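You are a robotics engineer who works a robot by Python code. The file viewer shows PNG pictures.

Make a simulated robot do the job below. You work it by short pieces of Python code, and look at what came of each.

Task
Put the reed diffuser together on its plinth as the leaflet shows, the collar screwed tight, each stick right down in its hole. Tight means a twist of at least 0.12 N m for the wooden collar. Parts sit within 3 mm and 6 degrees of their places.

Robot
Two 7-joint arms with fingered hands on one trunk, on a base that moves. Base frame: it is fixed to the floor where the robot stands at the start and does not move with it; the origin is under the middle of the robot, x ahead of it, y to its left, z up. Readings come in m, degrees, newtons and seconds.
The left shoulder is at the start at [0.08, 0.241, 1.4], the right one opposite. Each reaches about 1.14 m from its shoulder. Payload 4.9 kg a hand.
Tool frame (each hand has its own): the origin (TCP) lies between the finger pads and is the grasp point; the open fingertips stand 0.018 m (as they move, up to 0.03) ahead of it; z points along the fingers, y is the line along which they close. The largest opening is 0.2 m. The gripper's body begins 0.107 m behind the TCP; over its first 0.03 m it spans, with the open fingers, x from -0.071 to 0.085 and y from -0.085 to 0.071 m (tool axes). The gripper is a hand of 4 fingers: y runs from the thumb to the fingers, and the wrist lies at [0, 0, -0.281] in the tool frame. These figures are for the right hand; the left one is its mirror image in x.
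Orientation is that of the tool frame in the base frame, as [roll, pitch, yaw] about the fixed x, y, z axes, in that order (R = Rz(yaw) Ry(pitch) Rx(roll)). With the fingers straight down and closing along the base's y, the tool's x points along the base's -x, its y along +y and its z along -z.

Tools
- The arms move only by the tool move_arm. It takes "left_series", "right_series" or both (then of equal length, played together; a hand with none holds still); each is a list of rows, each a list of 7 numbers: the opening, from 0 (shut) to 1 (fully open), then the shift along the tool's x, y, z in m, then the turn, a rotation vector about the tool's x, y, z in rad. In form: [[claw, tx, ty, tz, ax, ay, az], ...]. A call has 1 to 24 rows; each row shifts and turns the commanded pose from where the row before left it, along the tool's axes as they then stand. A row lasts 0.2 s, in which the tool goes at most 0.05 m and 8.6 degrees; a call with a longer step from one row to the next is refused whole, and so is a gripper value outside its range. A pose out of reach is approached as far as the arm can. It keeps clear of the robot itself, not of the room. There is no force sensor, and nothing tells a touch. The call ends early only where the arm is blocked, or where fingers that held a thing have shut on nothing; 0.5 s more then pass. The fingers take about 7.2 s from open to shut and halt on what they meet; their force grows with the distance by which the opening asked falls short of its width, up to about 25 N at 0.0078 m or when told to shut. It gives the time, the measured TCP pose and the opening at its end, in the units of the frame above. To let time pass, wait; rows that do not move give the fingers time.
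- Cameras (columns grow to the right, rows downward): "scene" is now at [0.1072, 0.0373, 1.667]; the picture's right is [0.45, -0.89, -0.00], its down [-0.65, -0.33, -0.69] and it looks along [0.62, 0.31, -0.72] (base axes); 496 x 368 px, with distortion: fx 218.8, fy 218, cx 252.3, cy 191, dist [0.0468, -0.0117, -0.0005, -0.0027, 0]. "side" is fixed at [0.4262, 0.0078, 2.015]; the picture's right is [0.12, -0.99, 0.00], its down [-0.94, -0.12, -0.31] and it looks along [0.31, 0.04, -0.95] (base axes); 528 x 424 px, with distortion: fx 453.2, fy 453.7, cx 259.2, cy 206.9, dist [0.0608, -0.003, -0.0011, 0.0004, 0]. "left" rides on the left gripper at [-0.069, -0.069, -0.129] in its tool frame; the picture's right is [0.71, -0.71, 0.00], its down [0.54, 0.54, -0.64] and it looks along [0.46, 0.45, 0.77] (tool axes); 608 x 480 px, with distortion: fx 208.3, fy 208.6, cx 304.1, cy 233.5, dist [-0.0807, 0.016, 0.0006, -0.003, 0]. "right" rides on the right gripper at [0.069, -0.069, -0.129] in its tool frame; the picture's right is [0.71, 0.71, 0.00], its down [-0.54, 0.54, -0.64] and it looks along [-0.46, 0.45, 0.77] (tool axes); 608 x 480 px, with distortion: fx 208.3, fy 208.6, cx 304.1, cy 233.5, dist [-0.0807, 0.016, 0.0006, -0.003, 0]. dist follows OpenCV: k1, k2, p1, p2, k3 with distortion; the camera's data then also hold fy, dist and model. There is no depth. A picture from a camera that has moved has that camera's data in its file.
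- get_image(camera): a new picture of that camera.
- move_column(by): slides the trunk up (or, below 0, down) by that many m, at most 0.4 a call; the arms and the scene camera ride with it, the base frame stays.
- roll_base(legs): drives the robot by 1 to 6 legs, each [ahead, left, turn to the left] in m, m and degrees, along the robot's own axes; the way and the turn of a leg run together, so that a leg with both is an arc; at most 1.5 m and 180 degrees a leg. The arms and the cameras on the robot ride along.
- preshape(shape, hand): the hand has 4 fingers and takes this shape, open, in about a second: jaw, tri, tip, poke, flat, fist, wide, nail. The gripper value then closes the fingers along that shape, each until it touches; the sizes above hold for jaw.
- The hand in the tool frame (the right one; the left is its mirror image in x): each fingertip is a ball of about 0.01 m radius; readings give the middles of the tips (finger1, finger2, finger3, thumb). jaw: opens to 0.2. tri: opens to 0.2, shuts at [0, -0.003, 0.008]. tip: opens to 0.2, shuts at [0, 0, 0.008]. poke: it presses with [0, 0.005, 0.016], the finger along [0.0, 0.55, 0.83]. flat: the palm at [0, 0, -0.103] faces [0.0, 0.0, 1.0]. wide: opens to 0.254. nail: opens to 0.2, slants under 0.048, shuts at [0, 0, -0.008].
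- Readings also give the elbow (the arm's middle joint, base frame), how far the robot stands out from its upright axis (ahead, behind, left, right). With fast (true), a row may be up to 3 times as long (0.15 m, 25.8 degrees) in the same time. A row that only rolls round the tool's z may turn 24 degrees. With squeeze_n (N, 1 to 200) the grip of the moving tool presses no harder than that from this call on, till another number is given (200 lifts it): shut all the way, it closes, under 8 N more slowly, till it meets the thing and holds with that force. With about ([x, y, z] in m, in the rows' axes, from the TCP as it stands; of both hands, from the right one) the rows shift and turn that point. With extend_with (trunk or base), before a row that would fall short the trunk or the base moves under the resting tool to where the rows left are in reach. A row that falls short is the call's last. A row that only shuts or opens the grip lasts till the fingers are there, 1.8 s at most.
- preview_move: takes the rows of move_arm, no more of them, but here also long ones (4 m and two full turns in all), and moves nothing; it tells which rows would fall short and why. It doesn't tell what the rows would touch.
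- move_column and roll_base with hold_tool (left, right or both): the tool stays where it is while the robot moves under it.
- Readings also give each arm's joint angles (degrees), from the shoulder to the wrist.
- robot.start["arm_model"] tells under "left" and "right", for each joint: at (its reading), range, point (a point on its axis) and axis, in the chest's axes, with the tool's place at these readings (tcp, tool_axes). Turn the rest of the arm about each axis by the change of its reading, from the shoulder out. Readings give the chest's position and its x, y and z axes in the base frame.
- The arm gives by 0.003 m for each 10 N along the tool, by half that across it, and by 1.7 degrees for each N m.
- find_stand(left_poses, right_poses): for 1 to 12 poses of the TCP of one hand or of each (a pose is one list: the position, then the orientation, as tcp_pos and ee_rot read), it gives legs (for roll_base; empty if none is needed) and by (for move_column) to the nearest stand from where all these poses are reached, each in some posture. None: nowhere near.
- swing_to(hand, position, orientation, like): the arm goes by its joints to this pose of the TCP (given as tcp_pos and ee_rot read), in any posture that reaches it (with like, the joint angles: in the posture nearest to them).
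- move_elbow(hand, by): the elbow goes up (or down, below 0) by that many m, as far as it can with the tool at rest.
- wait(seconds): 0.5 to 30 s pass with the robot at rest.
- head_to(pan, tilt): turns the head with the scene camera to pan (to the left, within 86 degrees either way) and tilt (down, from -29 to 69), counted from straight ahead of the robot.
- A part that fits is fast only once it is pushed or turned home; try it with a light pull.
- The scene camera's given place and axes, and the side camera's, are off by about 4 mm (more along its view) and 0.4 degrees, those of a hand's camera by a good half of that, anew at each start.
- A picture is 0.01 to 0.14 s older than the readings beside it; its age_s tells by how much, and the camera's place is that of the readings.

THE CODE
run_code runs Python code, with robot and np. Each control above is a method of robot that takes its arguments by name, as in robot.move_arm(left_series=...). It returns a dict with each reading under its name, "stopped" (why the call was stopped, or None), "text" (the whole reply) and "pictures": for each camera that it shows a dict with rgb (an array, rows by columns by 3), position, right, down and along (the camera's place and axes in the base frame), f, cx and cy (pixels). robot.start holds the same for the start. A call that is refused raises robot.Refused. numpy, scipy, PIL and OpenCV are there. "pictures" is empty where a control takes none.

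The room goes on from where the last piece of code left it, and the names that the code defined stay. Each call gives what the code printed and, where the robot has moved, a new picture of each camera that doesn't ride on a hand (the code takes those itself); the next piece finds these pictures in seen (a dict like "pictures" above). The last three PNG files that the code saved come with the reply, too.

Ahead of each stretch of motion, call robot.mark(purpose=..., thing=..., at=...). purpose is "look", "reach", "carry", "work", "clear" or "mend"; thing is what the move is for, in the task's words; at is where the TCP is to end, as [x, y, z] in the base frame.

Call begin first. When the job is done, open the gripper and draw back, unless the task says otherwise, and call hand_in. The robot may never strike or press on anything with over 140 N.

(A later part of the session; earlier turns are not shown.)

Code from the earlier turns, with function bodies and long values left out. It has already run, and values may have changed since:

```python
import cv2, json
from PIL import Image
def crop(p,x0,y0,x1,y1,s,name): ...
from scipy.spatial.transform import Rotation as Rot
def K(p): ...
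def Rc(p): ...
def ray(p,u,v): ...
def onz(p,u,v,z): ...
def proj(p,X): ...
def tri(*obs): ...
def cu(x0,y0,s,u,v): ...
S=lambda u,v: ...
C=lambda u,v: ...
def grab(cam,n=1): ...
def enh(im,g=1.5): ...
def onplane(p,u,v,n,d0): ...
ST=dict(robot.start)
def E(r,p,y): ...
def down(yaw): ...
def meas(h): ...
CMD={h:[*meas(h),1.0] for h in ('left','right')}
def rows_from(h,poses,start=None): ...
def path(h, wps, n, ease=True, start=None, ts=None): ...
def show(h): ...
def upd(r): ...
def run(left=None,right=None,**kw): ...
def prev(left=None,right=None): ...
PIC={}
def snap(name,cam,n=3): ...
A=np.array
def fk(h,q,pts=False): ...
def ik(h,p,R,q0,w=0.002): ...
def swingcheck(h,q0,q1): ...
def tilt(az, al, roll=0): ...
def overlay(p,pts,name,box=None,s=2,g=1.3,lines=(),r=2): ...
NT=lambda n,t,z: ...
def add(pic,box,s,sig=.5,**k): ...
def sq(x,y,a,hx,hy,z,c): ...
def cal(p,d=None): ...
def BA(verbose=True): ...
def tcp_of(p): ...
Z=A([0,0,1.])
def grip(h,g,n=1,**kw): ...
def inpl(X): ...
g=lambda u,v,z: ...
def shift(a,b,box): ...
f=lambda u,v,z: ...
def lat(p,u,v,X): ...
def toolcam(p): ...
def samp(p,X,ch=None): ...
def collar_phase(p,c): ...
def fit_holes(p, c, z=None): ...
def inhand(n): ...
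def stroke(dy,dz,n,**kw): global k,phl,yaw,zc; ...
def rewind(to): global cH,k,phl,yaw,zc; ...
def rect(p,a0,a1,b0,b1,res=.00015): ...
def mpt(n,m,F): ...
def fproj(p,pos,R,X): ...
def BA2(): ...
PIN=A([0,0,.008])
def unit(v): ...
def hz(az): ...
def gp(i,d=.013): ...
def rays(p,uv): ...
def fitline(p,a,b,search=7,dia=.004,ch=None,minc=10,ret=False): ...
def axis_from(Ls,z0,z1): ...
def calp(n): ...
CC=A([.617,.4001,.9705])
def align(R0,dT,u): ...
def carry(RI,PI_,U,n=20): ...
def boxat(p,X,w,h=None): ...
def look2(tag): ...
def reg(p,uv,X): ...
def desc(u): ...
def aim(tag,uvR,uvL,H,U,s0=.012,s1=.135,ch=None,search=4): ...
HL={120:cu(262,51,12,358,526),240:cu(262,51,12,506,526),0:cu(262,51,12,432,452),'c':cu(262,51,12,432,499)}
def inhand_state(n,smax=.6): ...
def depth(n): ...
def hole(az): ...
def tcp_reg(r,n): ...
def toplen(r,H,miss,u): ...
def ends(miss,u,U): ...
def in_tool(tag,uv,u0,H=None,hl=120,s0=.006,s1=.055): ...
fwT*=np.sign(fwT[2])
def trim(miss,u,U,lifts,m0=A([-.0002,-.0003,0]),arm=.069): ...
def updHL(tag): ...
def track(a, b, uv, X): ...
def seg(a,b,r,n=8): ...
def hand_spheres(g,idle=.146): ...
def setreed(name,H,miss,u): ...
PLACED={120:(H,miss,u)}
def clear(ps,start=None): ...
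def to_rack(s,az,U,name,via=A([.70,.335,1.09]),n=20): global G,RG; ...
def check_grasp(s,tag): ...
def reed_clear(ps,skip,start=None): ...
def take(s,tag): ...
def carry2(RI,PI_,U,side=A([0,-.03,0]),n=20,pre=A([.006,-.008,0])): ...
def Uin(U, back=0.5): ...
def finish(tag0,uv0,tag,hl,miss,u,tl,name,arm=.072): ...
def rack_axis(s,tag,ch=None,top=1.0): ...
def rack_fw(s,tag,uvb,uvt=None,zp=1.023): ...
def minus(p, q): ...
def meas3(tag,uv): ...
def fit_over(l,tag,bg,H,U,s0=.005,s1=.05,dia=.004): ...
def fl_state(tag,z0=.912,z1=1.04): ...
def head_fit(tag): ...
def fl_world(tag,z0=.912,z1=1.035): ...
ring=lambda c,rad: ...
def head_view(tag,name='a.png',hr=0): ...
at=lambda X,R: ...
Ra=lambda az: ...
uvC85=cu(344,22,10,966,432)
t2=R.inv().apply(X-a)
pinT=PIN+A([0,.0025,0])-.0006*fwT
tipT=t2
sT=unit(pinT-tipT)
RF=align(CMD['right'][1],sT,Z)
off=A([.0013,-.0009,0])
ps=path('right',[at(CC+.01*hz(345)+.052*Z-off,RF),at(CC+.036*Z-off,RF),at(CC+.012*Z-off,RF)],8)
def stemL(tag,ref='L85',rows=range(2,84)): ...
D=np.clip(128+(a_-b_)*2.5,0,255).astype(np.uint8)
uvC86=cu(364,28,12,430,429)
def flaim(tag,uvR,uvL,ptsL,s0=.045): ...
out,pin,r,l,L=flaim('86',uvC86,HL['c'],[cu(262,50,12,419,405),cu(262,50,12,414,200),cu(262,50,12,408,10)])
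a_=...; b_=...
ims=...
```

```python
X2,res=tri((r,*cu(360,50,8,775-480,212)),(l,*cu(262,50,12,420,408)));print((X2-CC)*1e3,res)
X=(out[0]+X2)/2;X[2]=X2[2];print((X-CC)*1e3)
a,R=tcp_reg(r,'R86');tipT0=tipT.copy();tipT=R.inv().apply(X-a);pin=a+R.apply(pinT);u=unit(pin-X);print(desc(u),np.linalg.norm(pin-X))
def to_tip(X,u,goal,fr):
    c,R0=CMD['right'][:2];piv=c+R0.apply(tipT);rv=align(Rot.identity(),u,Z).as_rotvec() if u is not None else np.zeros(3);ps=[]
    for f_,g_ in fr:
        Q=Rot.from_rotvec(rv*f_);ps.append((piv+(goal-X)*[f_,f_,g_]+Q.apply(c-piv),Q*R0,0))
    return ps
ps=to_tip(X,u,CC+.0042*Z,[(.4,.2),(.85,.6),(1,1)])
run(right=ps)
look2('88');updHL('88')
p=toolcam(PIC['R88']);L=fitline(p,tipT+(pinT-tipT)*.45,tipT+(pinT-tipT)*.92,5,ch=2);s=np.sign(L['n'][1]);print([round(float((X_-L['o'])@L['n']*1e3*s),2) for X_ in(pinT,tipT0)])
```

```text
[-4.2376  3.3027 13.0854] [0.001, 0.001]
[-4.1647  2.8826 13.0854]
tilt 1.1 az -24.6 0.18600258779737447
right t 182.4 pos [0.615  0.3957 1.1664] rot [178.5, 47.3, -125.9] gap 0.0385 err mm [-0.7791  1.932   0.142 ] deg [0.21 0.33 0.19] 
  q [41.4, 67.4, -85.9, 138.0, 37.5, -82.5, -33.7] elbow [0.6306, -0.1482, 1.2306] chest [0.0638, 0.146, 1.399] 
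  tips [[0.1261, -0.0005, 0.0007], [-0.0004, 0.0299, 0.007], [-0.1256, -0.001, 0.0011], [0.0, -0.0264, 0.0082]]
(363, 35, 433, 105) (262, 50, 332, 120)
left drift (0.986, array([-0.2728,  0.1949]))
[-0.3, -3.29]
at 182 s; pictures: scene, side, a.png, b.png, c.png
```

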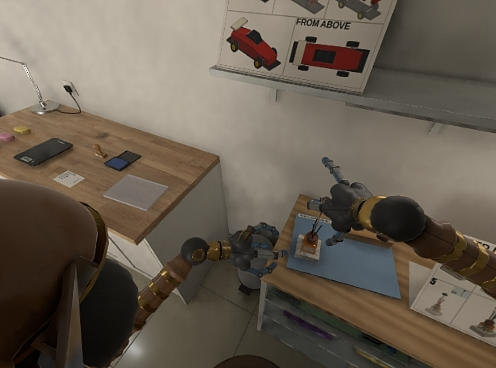

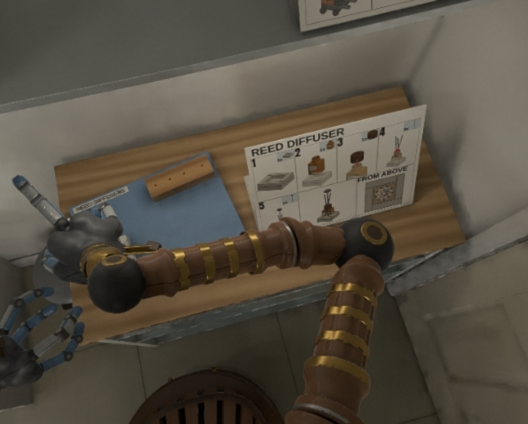

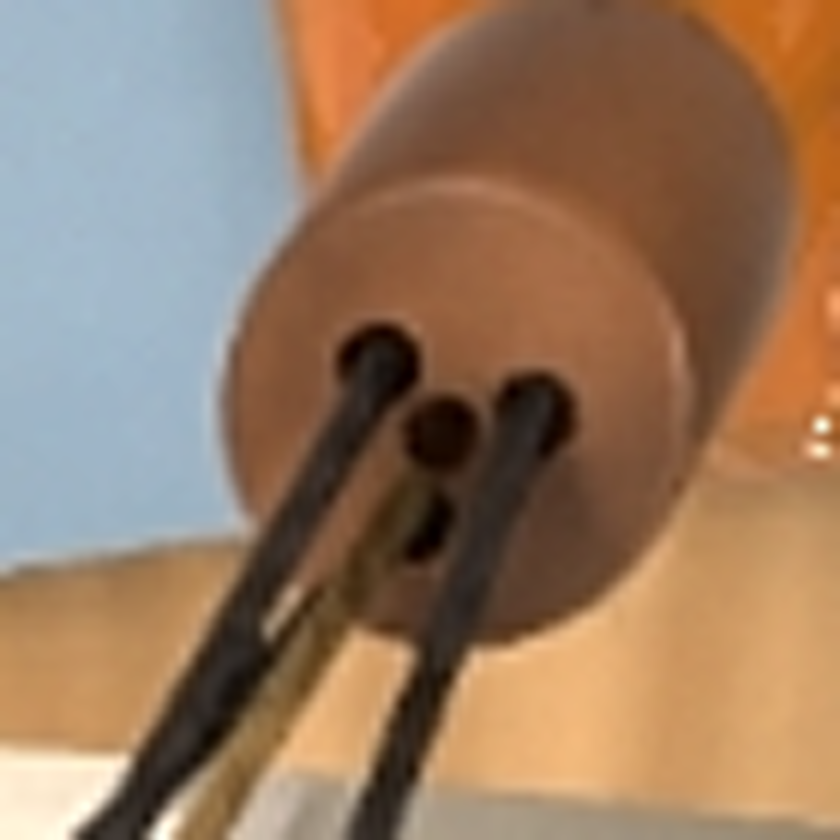

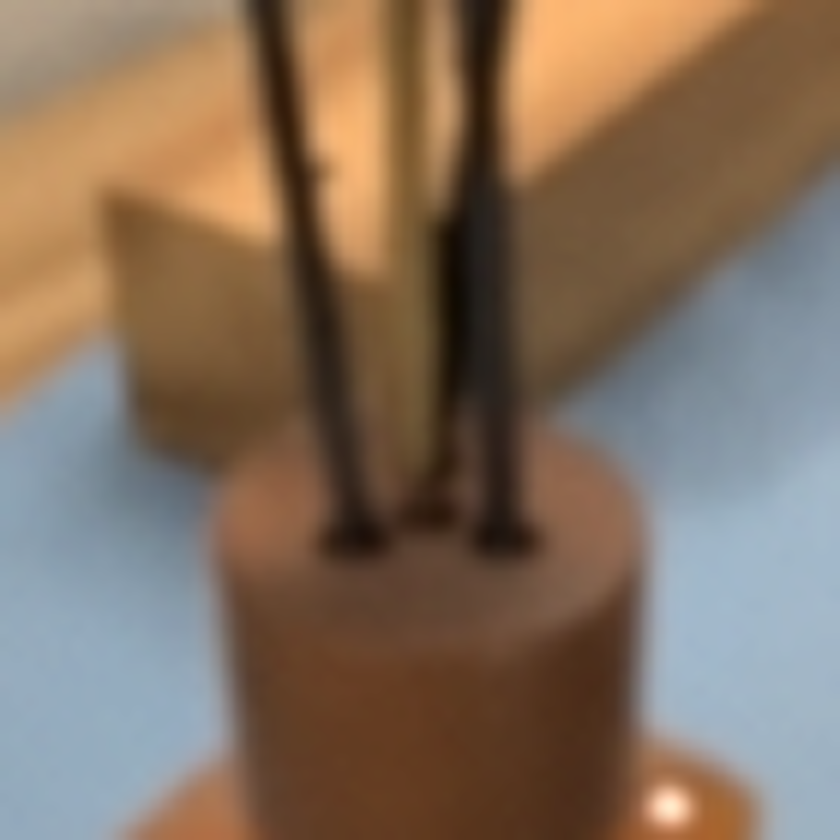

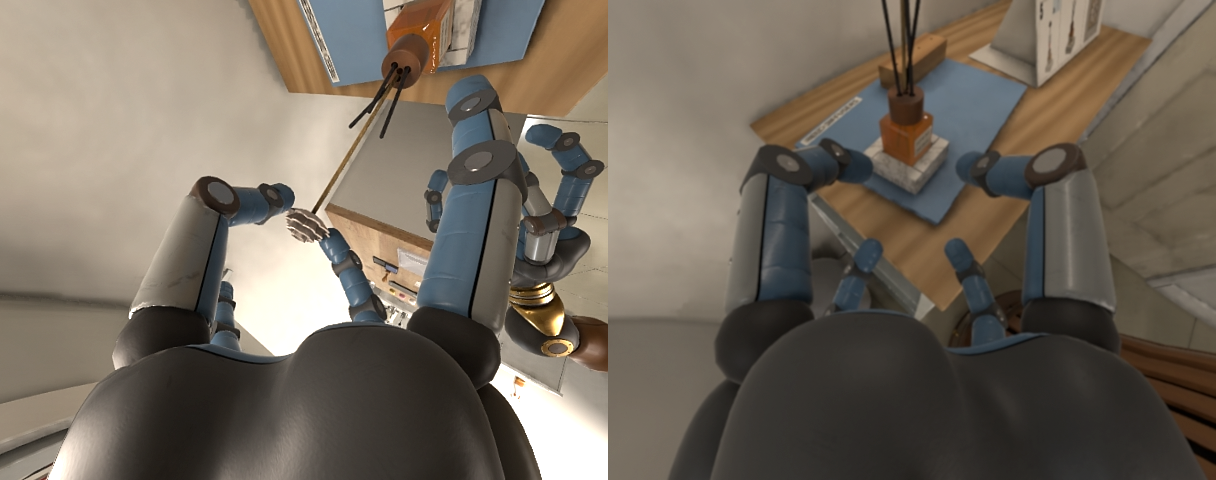

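```python
def stem_cols(tag,rows,ref='L81',x0=288,x1=304):
    a_,b_=stemL(tag,ref);o=[]
    for y0,y1 in rows:
        A_=a_[y0:y1,x0:x1].mean(0);B_=b_[y0:y1,x0:x1].mean(0);xs=np.arange(x0,x1);best=None
        from scipy.special import erf
        for cx in np.arange(292,301,.05):
            al=.5*(erf((xs-cx+1.9)/1.15)-erf((xs-cx-1.9)/1.15));res=A_-B_*(1-al)[:,None];col=(al@res)/(al@al);e=((res-al[:,None]*col)**2).mean()
            if best is None or e<best[0]: best=(e,cx)
        o.append((round(best[1],2),(y0+y1-1)/2))
    return o
rows=[(14,22),(26,34),(48,56),(58,66),(74,82),(83,88)]
for t in('86','88'): print(stem_cols(t,rows))
uvC88=cu(363,35,12,441,433);print(uvC88,track('R86','R88',uvC86,CC),HL['c'],cu(262,50,12,429,516))
out,pin,r,l,L=flaim('88',uvC88,HL['c'],stem_cols('88',rows)+[cu(262,50,12,414,484)],s0=.06)
X2,res=tri((r,*cu(363,35,12,414,490)),(l,*cu(262,50,12,414,484)));print((X2-CC)*1e3,res)
a_,b_=stemL('88','L81');D=np.clip(128+(a_-b_)*3,0,255).astype(np.uint8)
Image.fromarray(cv2.resize(np.hstack([enh(PIC['L88']['rgb'],2)[40:100,280:315],D[40:100,280:315]]),None,fx=15,fy=15,interpolation=cv2.INTER_CUBIC)).save('a.png')
```

```text
[(np.float64(295.05), 17.5), (np.float64(295.5), 29.5), (np.float64(295.85), 51.5), (np.float64(296.05), 61.5), (np.float64(296.2), 77.5), (np.float64(294.35), 85.0)]
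[(np.float64(294.9), 17.5), (np.float64(295.1), 29.5), (np.float64(295.45), 51.5), (np.float64(295.65), 61.5), (np.float64(295.25), 77.5), (np.float64(295.8), 85.0)]
(399.2916666666667, 70.625) [399.2988  70.7601] (np.float64(297.2688700358073), np.float64(92.31993103027344)) (297.2916666666667, 92.54166666666666)
cnt 70 model pin [  0.6262  -0.3854 190.7453] tip [-0.4896  1.6401  4.7571] plane off pin/tip 0.28790505465829247 -0.24246258889716352
  stem pt [-0.19  0.08 65.33]
  stem pt [-0.2   0.27 57.02]
  stem pt [-0.22  0.67 39.95]
  stem pt [-0.24  0.82 31.32]
  stem pt [-0.16  1.85 16.29]
  stem pt [-0.24  1.56  8.51]
  stem pt [-0.27  1.49  3.23]
[-0.5513  2.1315  3.9287] [0.0006, 0.0006]
at 182 s; pictures: a.png
```

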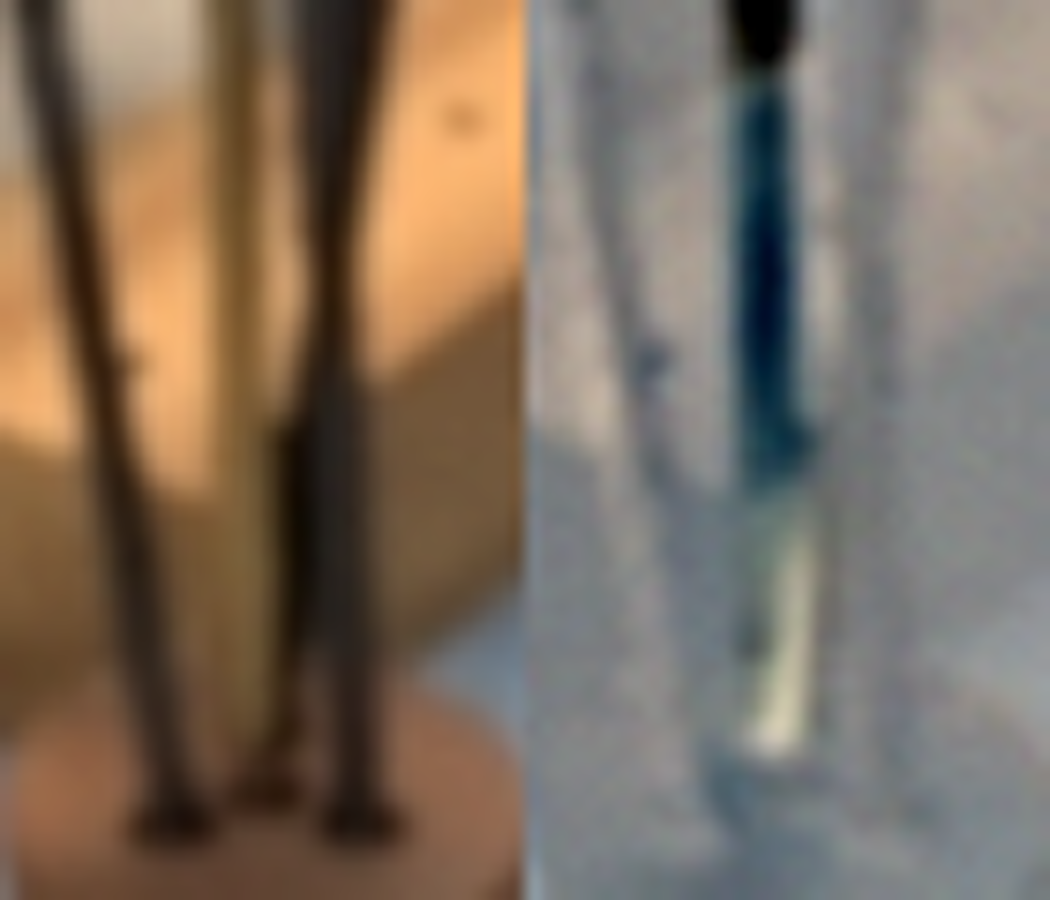

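```python
X=CC+A([-.0003,.0015,.0037]);u=unit(A([.7,-2.0,187]))
run(right=to_tip(X,u,CC+.002*Z,[(.7,.5),(1,1)]))
look2('89');updHL('89')
uvC89=track('R88','R89',uvC88,CC);print(uvC89)
rows=[(14,22),(26,34),(48,56),(58,66),(83,88)]
print(stem_cols('89',rows))
out,pin,r,l,L=flaim('89',uvC89,HL['c'],stem_cols('89',rows),s0=.07)
```

```text
right t 183.0 pos [0.6149 0.3933 1.1653] rot [179.7, 47.1, -125.2] gap 0.0384 err mm [-0.4627 -1.0148  0.6815] deg [0.19 0.   0.01] 
  q [41.1, 67.6, -86.3, 138.0, 37.1, -83.1, -33.7] elbow [0.6296, -0.1483, 1.2328] chest [0.0638, 0.146, 1.399] 
  tips [[0.1261, -0.0005, 0.0007], [-0.0001, 0.0295, 0.0081], [-0.1256, -0.001, 0.0011], [0.0, -0.0264, 0.0082]]
(363, 39, 433, 109) (262, 50, 332, 120)
left drift (0.986, array([-0.3266,  0.1234]))
[398.6632  74.3706]
[(np.float64(295.95), 17.5), (np.float64(296.15), 29.5), (np.float64(297.5), 51.5), (np.float64(297.7), 61.5), (np.float64(296.7), 85.0)]
cnt 70 model pin [ -0.3654  -0.1007 187.8509] tip [ 0.7242 -0.1221  1.8515] plane off pin/tip -0.3665871663142236 1.3738078723419975
  stem pt [ 0.96 -1.46 64.75]
  stem pt [ 1.1  -1.36 56.32]
  stem pt [ 1.25 -2.16 38.84]
  stem pt [ 1.39 -2.15 30.02]
  stem pt [ 1.98 -0.5   6.85]
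at 183 s; pictures: scene, side, a.png, b.png, c.png
```

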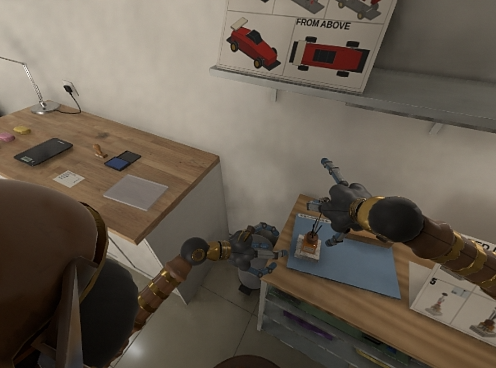

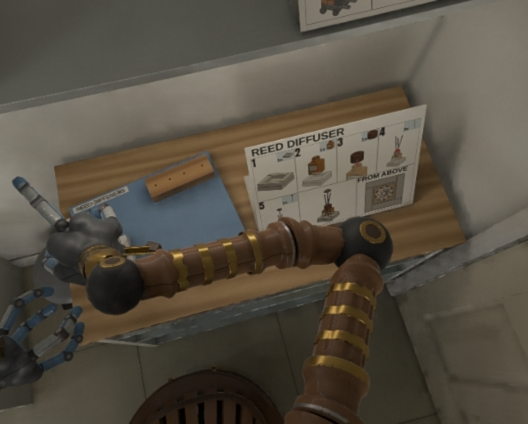

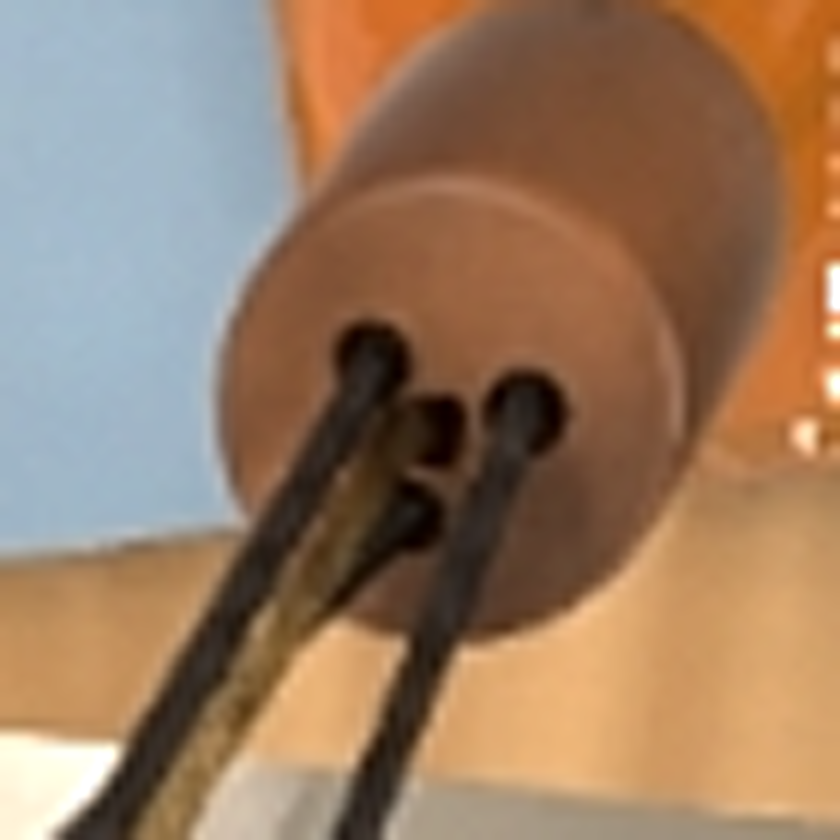

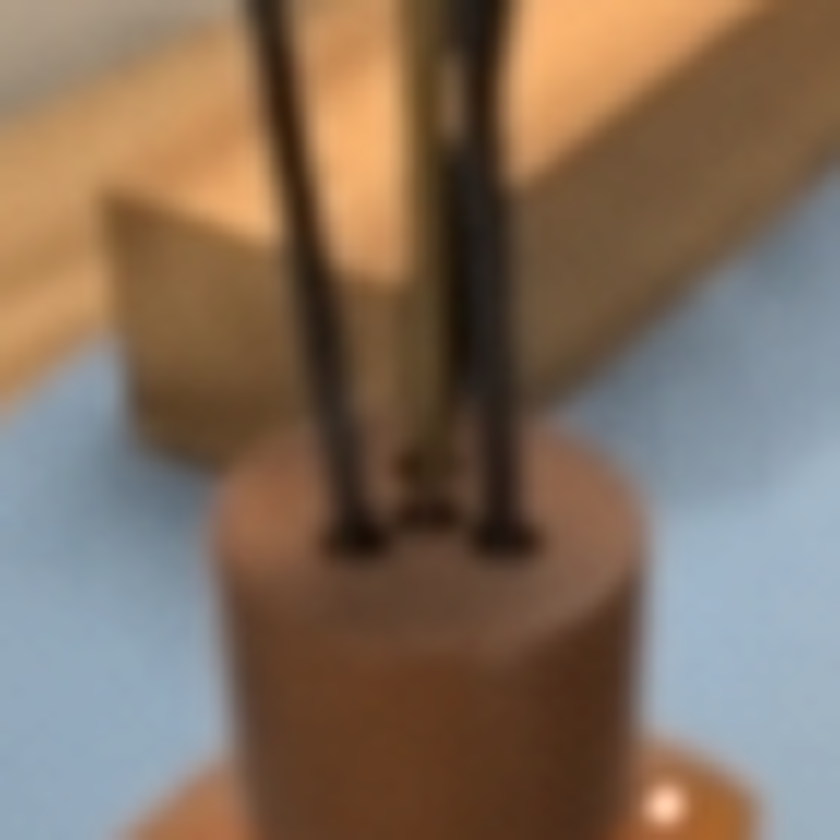

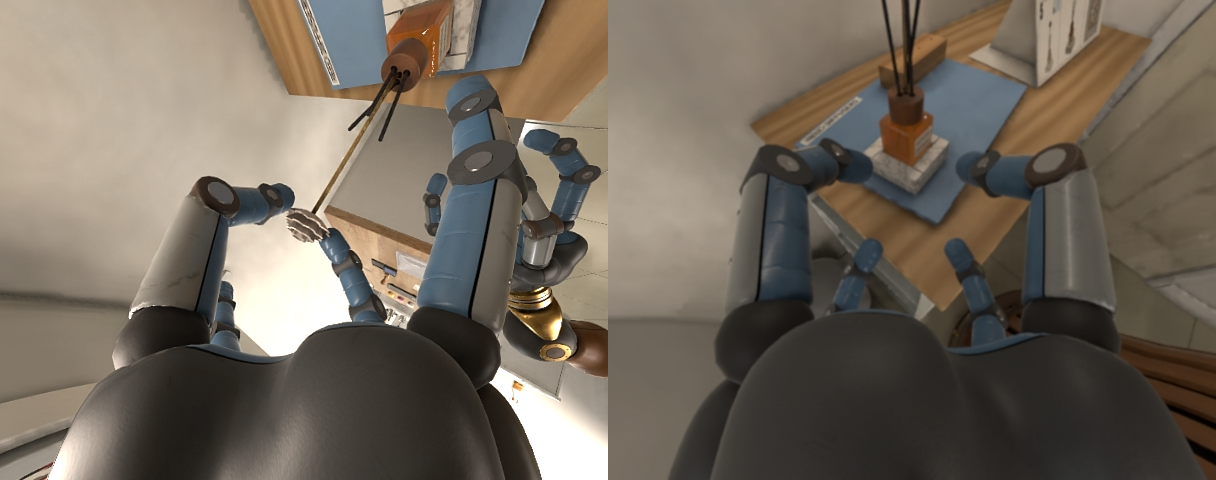

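```python
snap('R89','right',6);snap('L89','left',10);updHL('89');uvC89=track('R88','R89',uvC88,CC)
out,pin,r,l,L=flaim('89',uvC89,HL['c'],stem_cols('89',rows)+[cu(262,50,12,428,494)],s0=.07)
a_,b_=stemL('89','L81');D=np.clip(128+(a_-b_)*3,0,255).astype(np.uint8)
Image.fromarray(cv2.resize(np.hstack([enh(PIC['L89']['rgb'],2.3)[60:100,285:310],D[60:100,285:310]]),None,fx=22,fy=22,interpolation=cv2.INTER_CUBIC)).save('a.png')
overlay(r,[CC],'b.png',(380,60,410,95),28,2.2)
ims=[cv2.resize(enh(PIC[n]['rgb'],1.1)[185:275,275:355],None,fx=6,fy=6,interpolation=cv2.INTER_CUBIC) for n in('R85','R88','R89')]
Image.fromarray(np.hstack(ims)).save('c.png')
for a_,b_ in(('R87','R88'),('R88','R89'),('R85','R89')):
    print(a_,b_,'head',shift(a_,b_,(294,214,320,234)),'f2',shift(a_,b_,(332,245,350,270)),'th',shift(a_,b_,(255,192,280,208)))
```

```text
left drift (0.986, array([-0.3338,  0.1433]))
cnt 70 model pin [ -0.3223  -0.105  187.8526] tip [ 0.7672 -0.1263  1.8532] plane off pin/tip -0.3585689713983897 1.3577231236756138
  stem pt [ 0.99 -1.48 64.76]
  stem pt [ 1.13 -1.39 56.32]
  stem pt [ 1.28 -2.18 38.85]
  stem pt [ 1.41 -2.17 30.02]
  stem pt [ 2.   -0.58  6.85]
  stem pt [ 2.04 -0.93  0.46]
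R87 R88 head (0.998, array([0.0176, 0.0187])) f2 (0.998, array([-0.0283,  0.0265])) th (0.989, array([-0.0902, -0.0063]))
R88 R89 head (0.983, array([0.1591, 0.0558])) f2 (0.992, array([ 0.1655, -0.2064])) th (0.991, array([ 0.0559, -0.0022]))
R85 R89 head (0.947, array([-0.4553,  0.1072])) f2 (0.947, array([-0.2645,  0.3802])) th (0.957, array([-0.0262,  0.002 ]))
at 183 s; pictures: a.png, b.png, c.png
```

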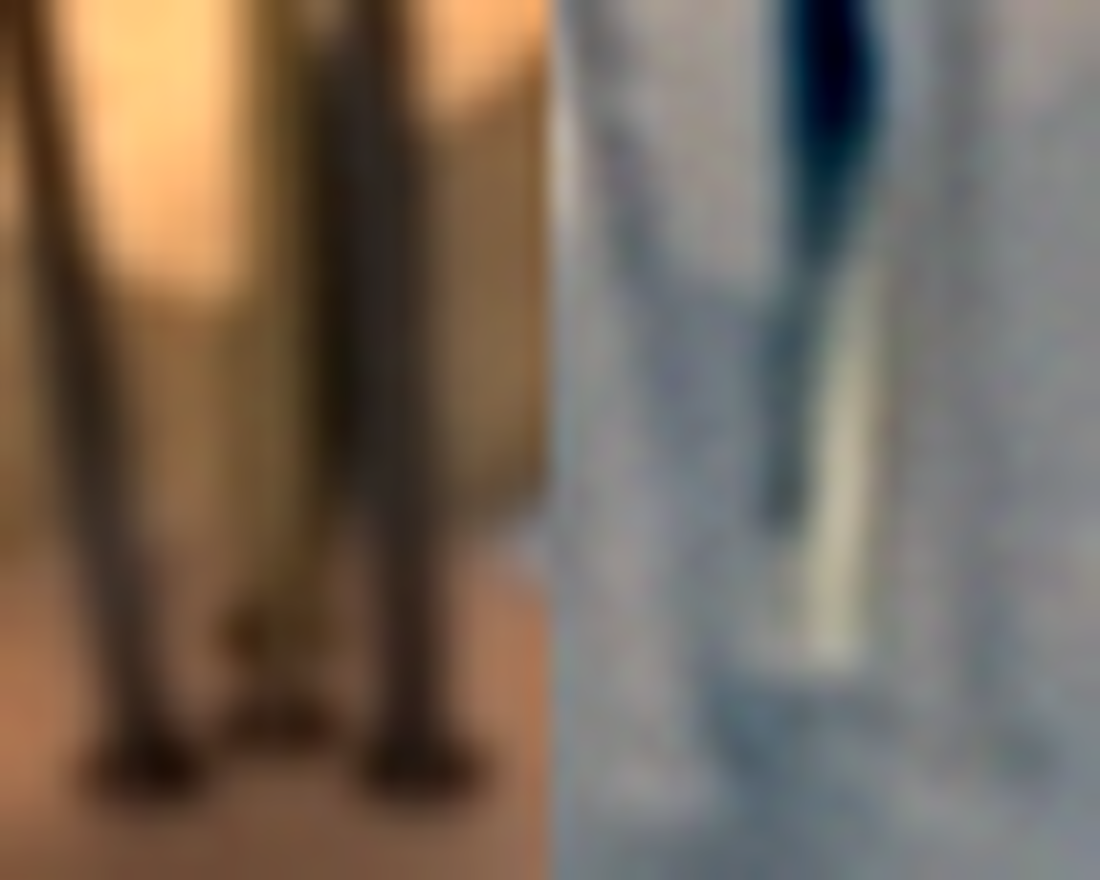

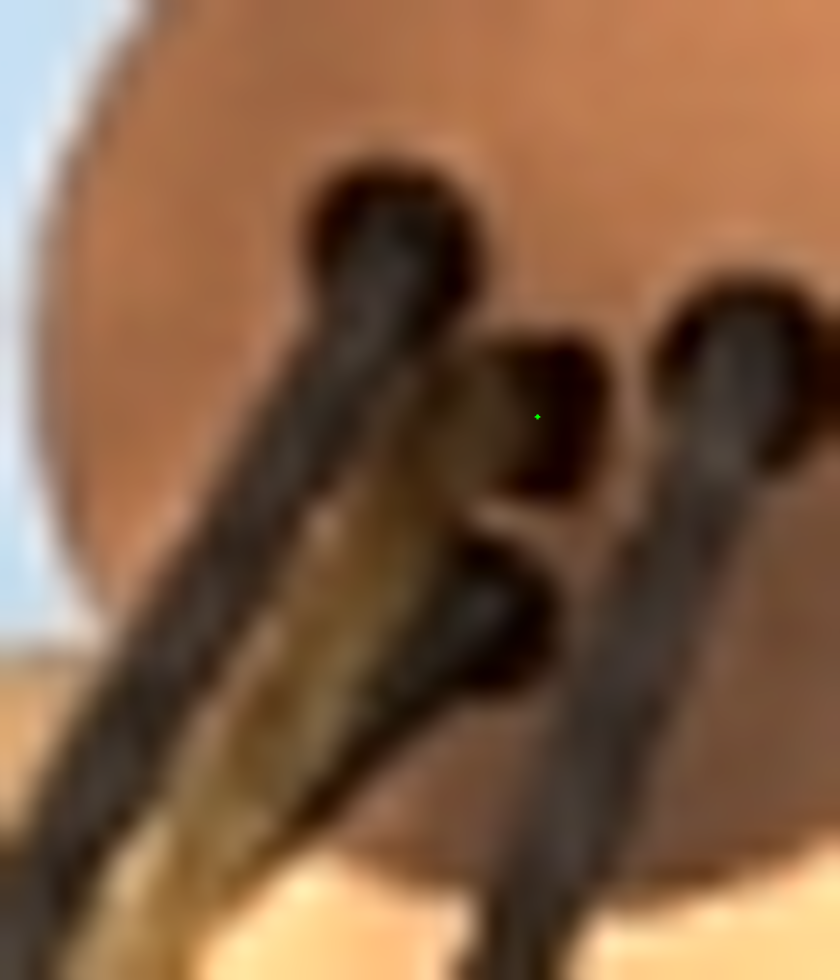

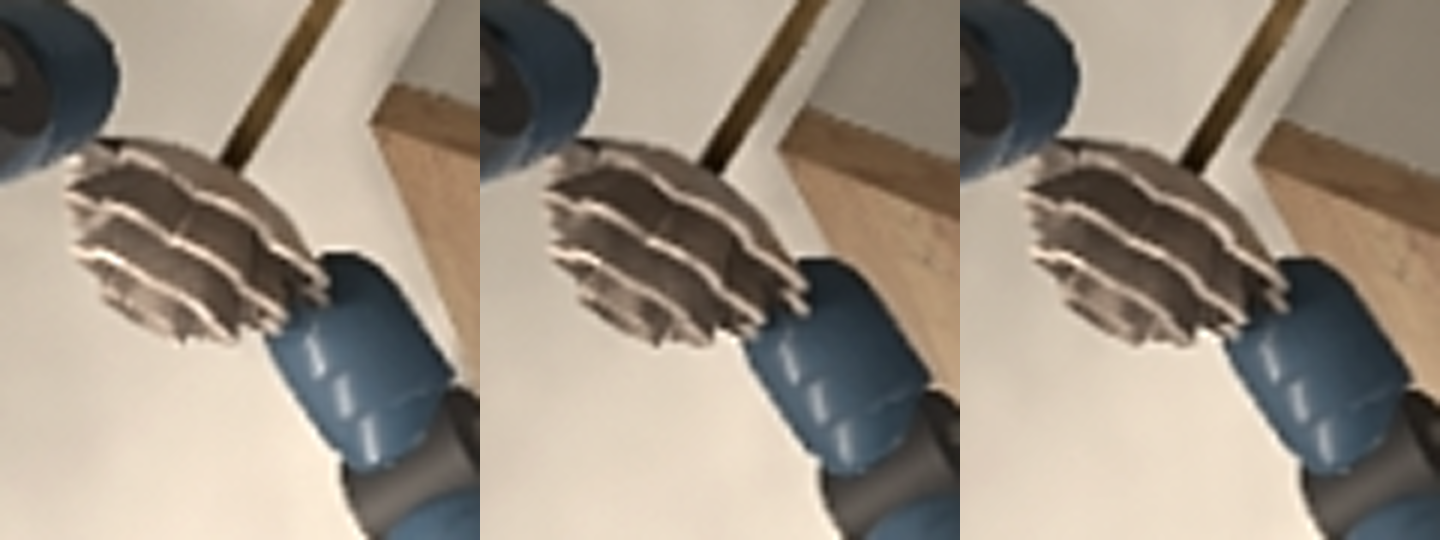

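```python
X2,res=tri((r,*cu(380,60,28,468,415)),(l,*cu(285,60,22,279,672)));print((X2-CC)*1e3,res)
X=CC+A([.0021,-.0009,.0015]);c,R0=CMD['right'][:2];d_=CC-X;d_[2]=0
run(right=[(c+d_,R0,0),(c+d_-.0028*Z,R0,0)])
look2('90');updHL('90')
uvC90=track('R89','R90',uvC89,CC);print(uvC90)
out,pin,r,l,L=flaim('90',uvC90,HL['c'],stem_cols('90',rows),s0=.07)
overlay(r,[CC],'a.png',(380,60,410,95),28,2.2)
ims=[cv2.resize(enh(PIC[n]['rgb'],1.1)[185:275,275:355],None,fx=6,fy=6,interpolation=cv2.INTER_CUBIC) for n in('R89','R90')]
Image.fromarray(np.hstack(ims)).save('c.png')
def pinch_shift(a_,b_): print(a_,b_,'head',shift(a_,b_,(294,214,320,234)),'f2',shift(a_,b_,(332,245,350,270)),'th',shift(a_,b_,(255,192,280,208)))
pinch_shift('R89','R90')
```

```text
[ 1.968  -0.539   1.6051] [0.0004, 0.0004]
right t 183.8 pos [0.6135 0.3939 1.161 ] rot [179.7, 47.1, -125.2] gap 0.0384 err mm [ 0.2373 -1.3148 -0.8185] deg [0.19 0.   0.01] 
  q [41.1, 67.3, -86.8, 138.0, 36.4, -83.0, -33.6] elbow [0.6278, -0.1464, 1.229] chest [0.0638, 0.146, 1.399] 
  tips [[0.1261, -0.0005, 0.0007], [-0.0001, 0.0295, 0.0081], [-0.1256, -0.001, 0.0011], [0.0, -0.0264, 0.0082]]
(362, 38, 432, 108) (262, 50, 332, 120)
left drift (0.987, array([-0.2033,  0.1876]))
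[396.9071  75.3247]
cnt 70 model pin [ -1.4227   0.4827 184.76  ] tip [-0.2428  0.3976 -1.2388] plane off pin/tip -0.35462286110734403 1.2643559093381134
  stem pt [-0.13 -0.65 65.23]
  stem pt [-0.02 -0.78 56.82]
  stem pt [ 0.16 -1.38 39.46]
  stem pt [ 0.31 -1.21 30.7 ]
  stem pt [ 0.83 -0.1   7.59]
R89 R90 head (0.995, array([-0.0687, -0.0792])) f2 (0.998, array([-0.0335, -0.0109])) th (0.989, array([ 0.0006, -0.0033]))
at 184 s; pictures: scene, side, b.png, a.png, c.png
```

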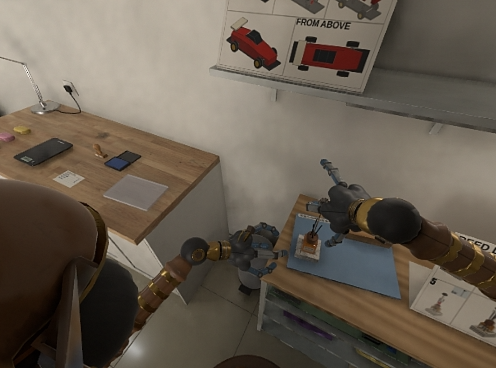

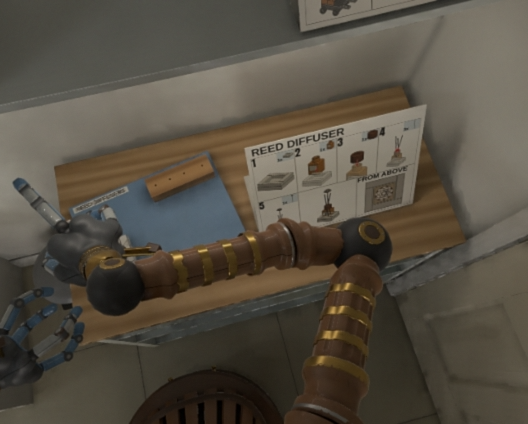

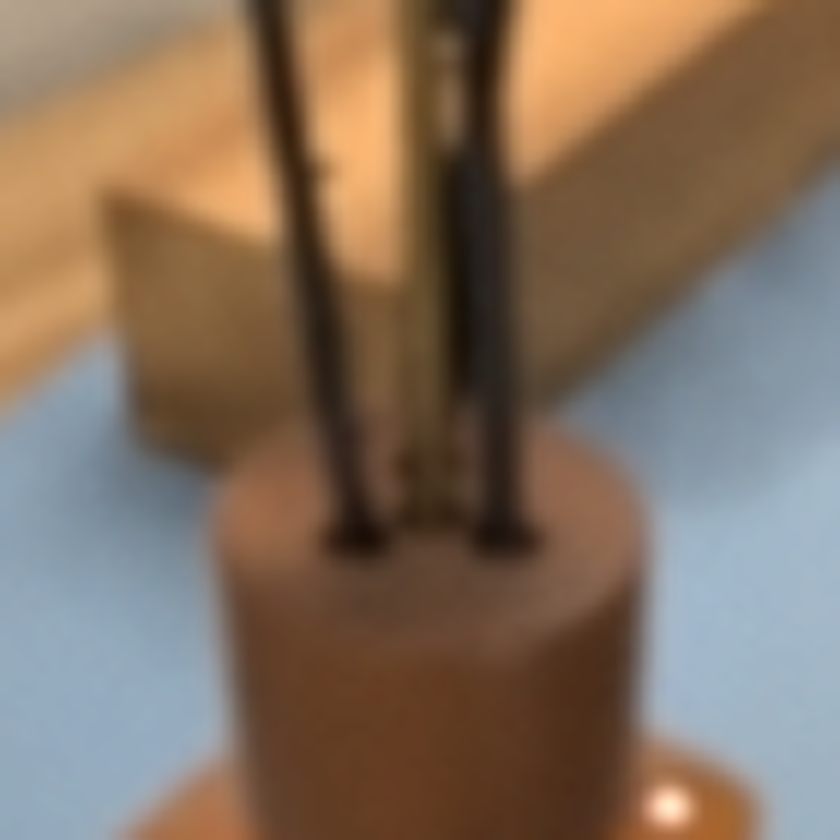

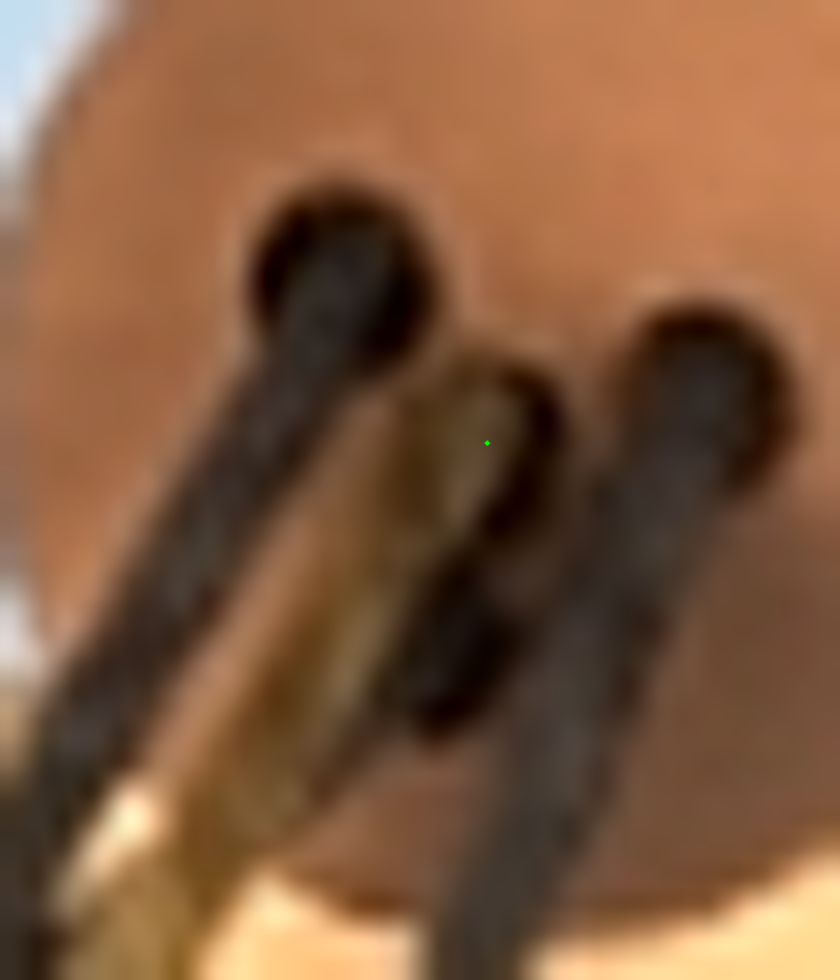

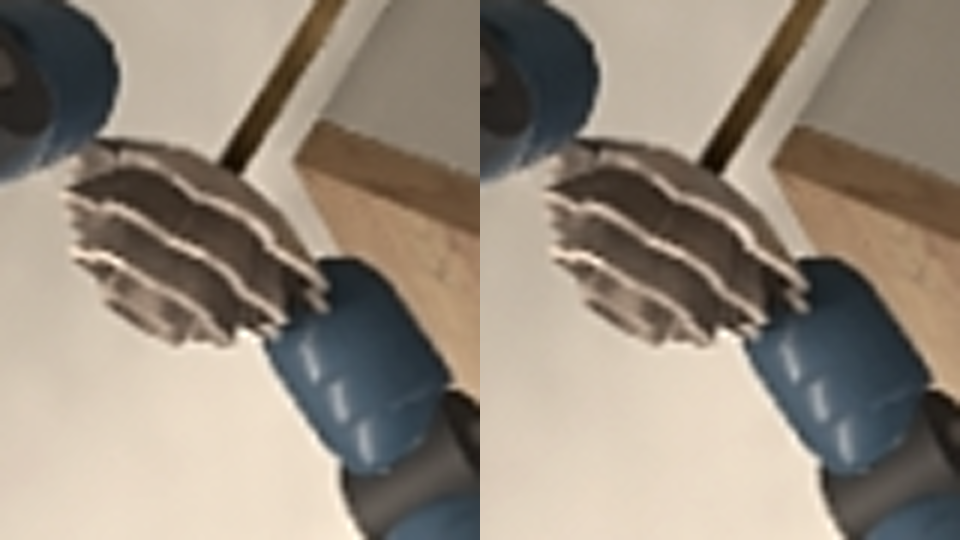

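```python
X=CC+A([.0009,-.0003,-.0013]);u=unit(A([-2.2,.6,187]))
ps=to_tip(X,u,CC-.062*Z,[(.3,.03),(.6,.09),(.9,.19),(1,.33),(1,.5),(1,.67),(1,.82),(1,.94),(1,1)])
run(right=ps)
look2('91');updHL('91');pinch_shift('R90','R91')
```

```text
right t 186.1 pos [0.6147 0.3938 1.0998] rot [179.0, 46.6, -125.8] gap 0.038 err mm [ 0.0856 -1.1007 -1.3069] deg [-0.12  0.01 -0.08] 
  q [44.0, 63.3, -94.6, 136.0, 29.7, -78.2, -34.6] elbow [0.6092, -0.1633, 1.1951] chest [0.0635, 0.1473, 1.4003] 
  tips [[0.1261, -0.0005, 0.0007], [0.0001, 0.0296, 0.0076], [-0.1256, -0.001, 0.0011], [0.0, -0.0264, 0.0082]]
(337, 76, 407, 146) (262, 50, 332, 120)
left drift (0.983, array([-0.1993,  0.2011]))
R90 R91 head (0.927, array([ 0.3411, -0.6358])) f2 (0.975, array([ 0.8017, -0.3056])) th (0.986, array([0.0074, 0.0186]))
at 186 s; pictures: scene, side, a.png, b.png, c.png
```

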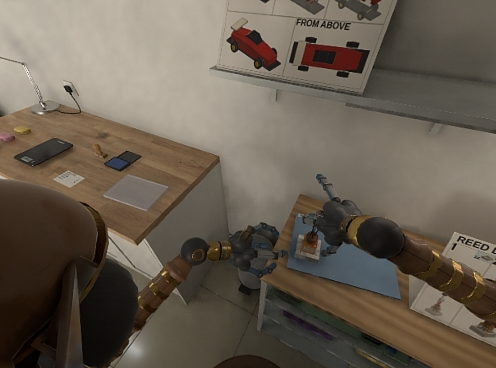

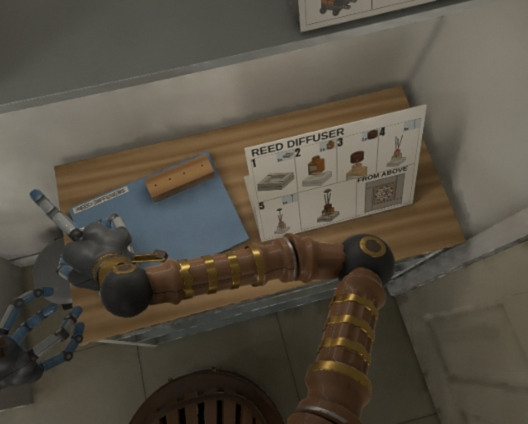

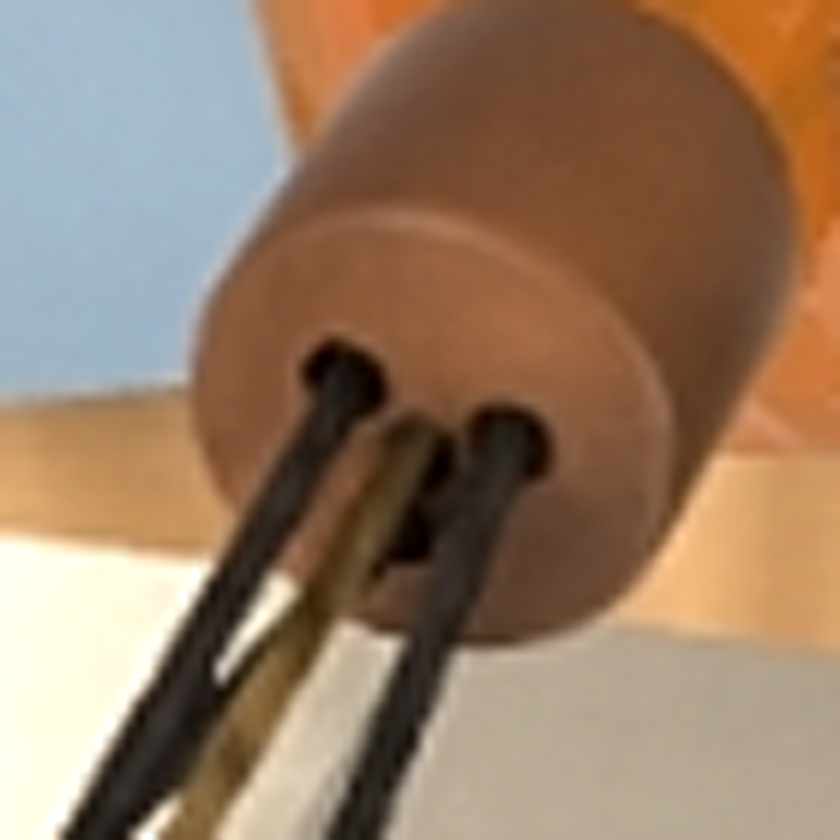

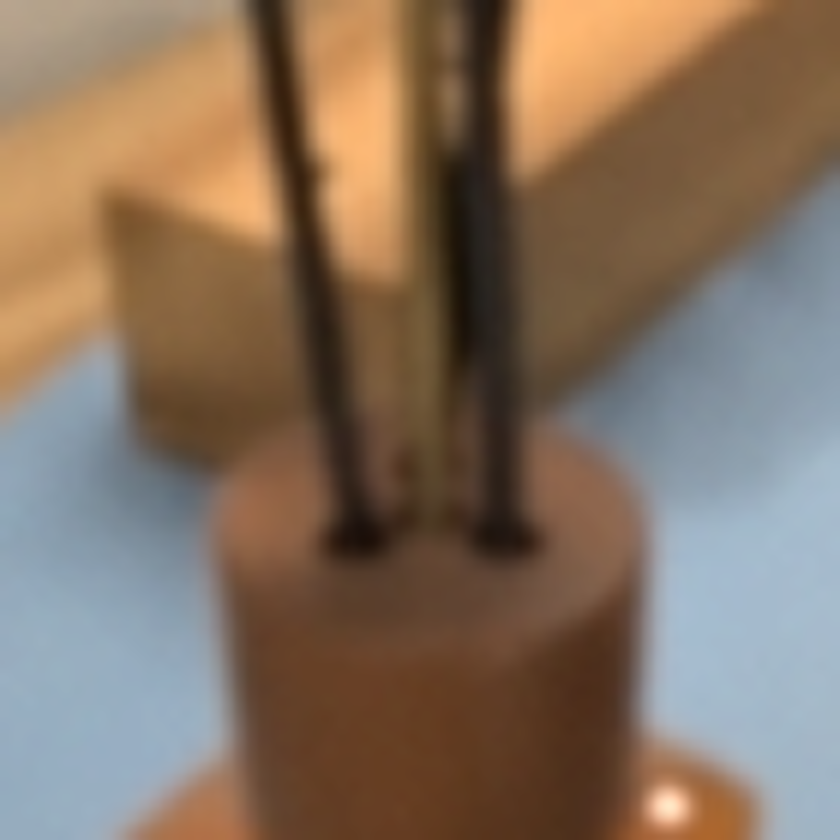

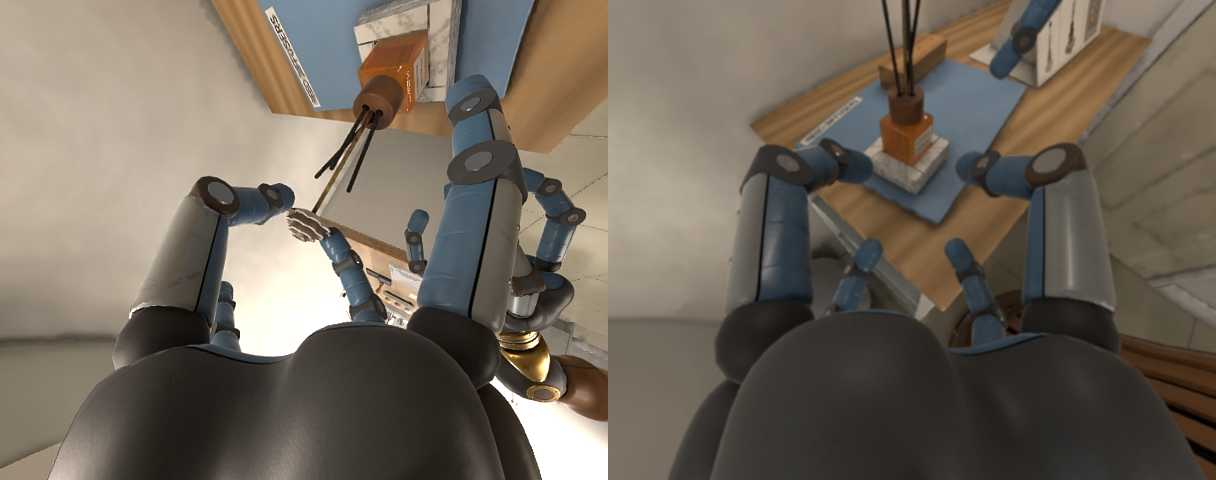

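```python
def uvC_from(tag,uv0,uv240):
    M=(PLACED[0][0]+PLACED[240][0])/2;r=reg(PIC['R'+tag],(A(uv0)+A(uv240))/2,M);return proj(r,CC)[0]
print('check on 88',uvC_from('88',cu(363,35,12,379,363),cu(363,35,12,535,414)),uvC88)
uvC91=uvC_from('91',cu(337,76,12,345,379),cu(337,76,12,511,446));print(uvC91)
out,pin,r,l,L=flaim('91',uvC91,HL['c'],stem_cols('91',rows),s0=.06)
a,R=tcp_of(PIC['R91']);print('pin unregistered',(a+R.apply(pinT)-CC)*1e3,(A(ST['right_tcp_pos'])+R.apply(pinT)-CC)*1e3)
overlay(r,[CC],'a.png',(280,90,400,250),6,1.4,lines=[np.linspace(CC,CC+.14*Z,20)])
overlay(l,[CC],'b.png',(270,0,325,110),9,1.8,lines=[np.linspace(CC,CC+.09*Z,20)])
```

```text
check on 88 [399.4964  70.7488] (399.2916666666667, 70.625)
[371.4472 113.3785]
cnt 70 model pin [ -0.7159   0.6509 123.8155] tip [ -2.468    0.4748 -62.1787] plane off pin/tip 0.4075929591611818 -3.973588934728734
  stem pt [-0.45 -0.59 65.33]
  stem pt [-0.34 -0.63 56.95]
  stem pt [-0.16 -1.18 39.63]
  stem pt [-0.05 -1.26 30.86]
  stem pt [ 0.46 -0.05  7.8 ]
pin unregistered [ -0.8819   1.9479 125.0579] [ -1.4111  -0.5486 123.896 ]
at 186 s; pictures: a.png, b.png
```

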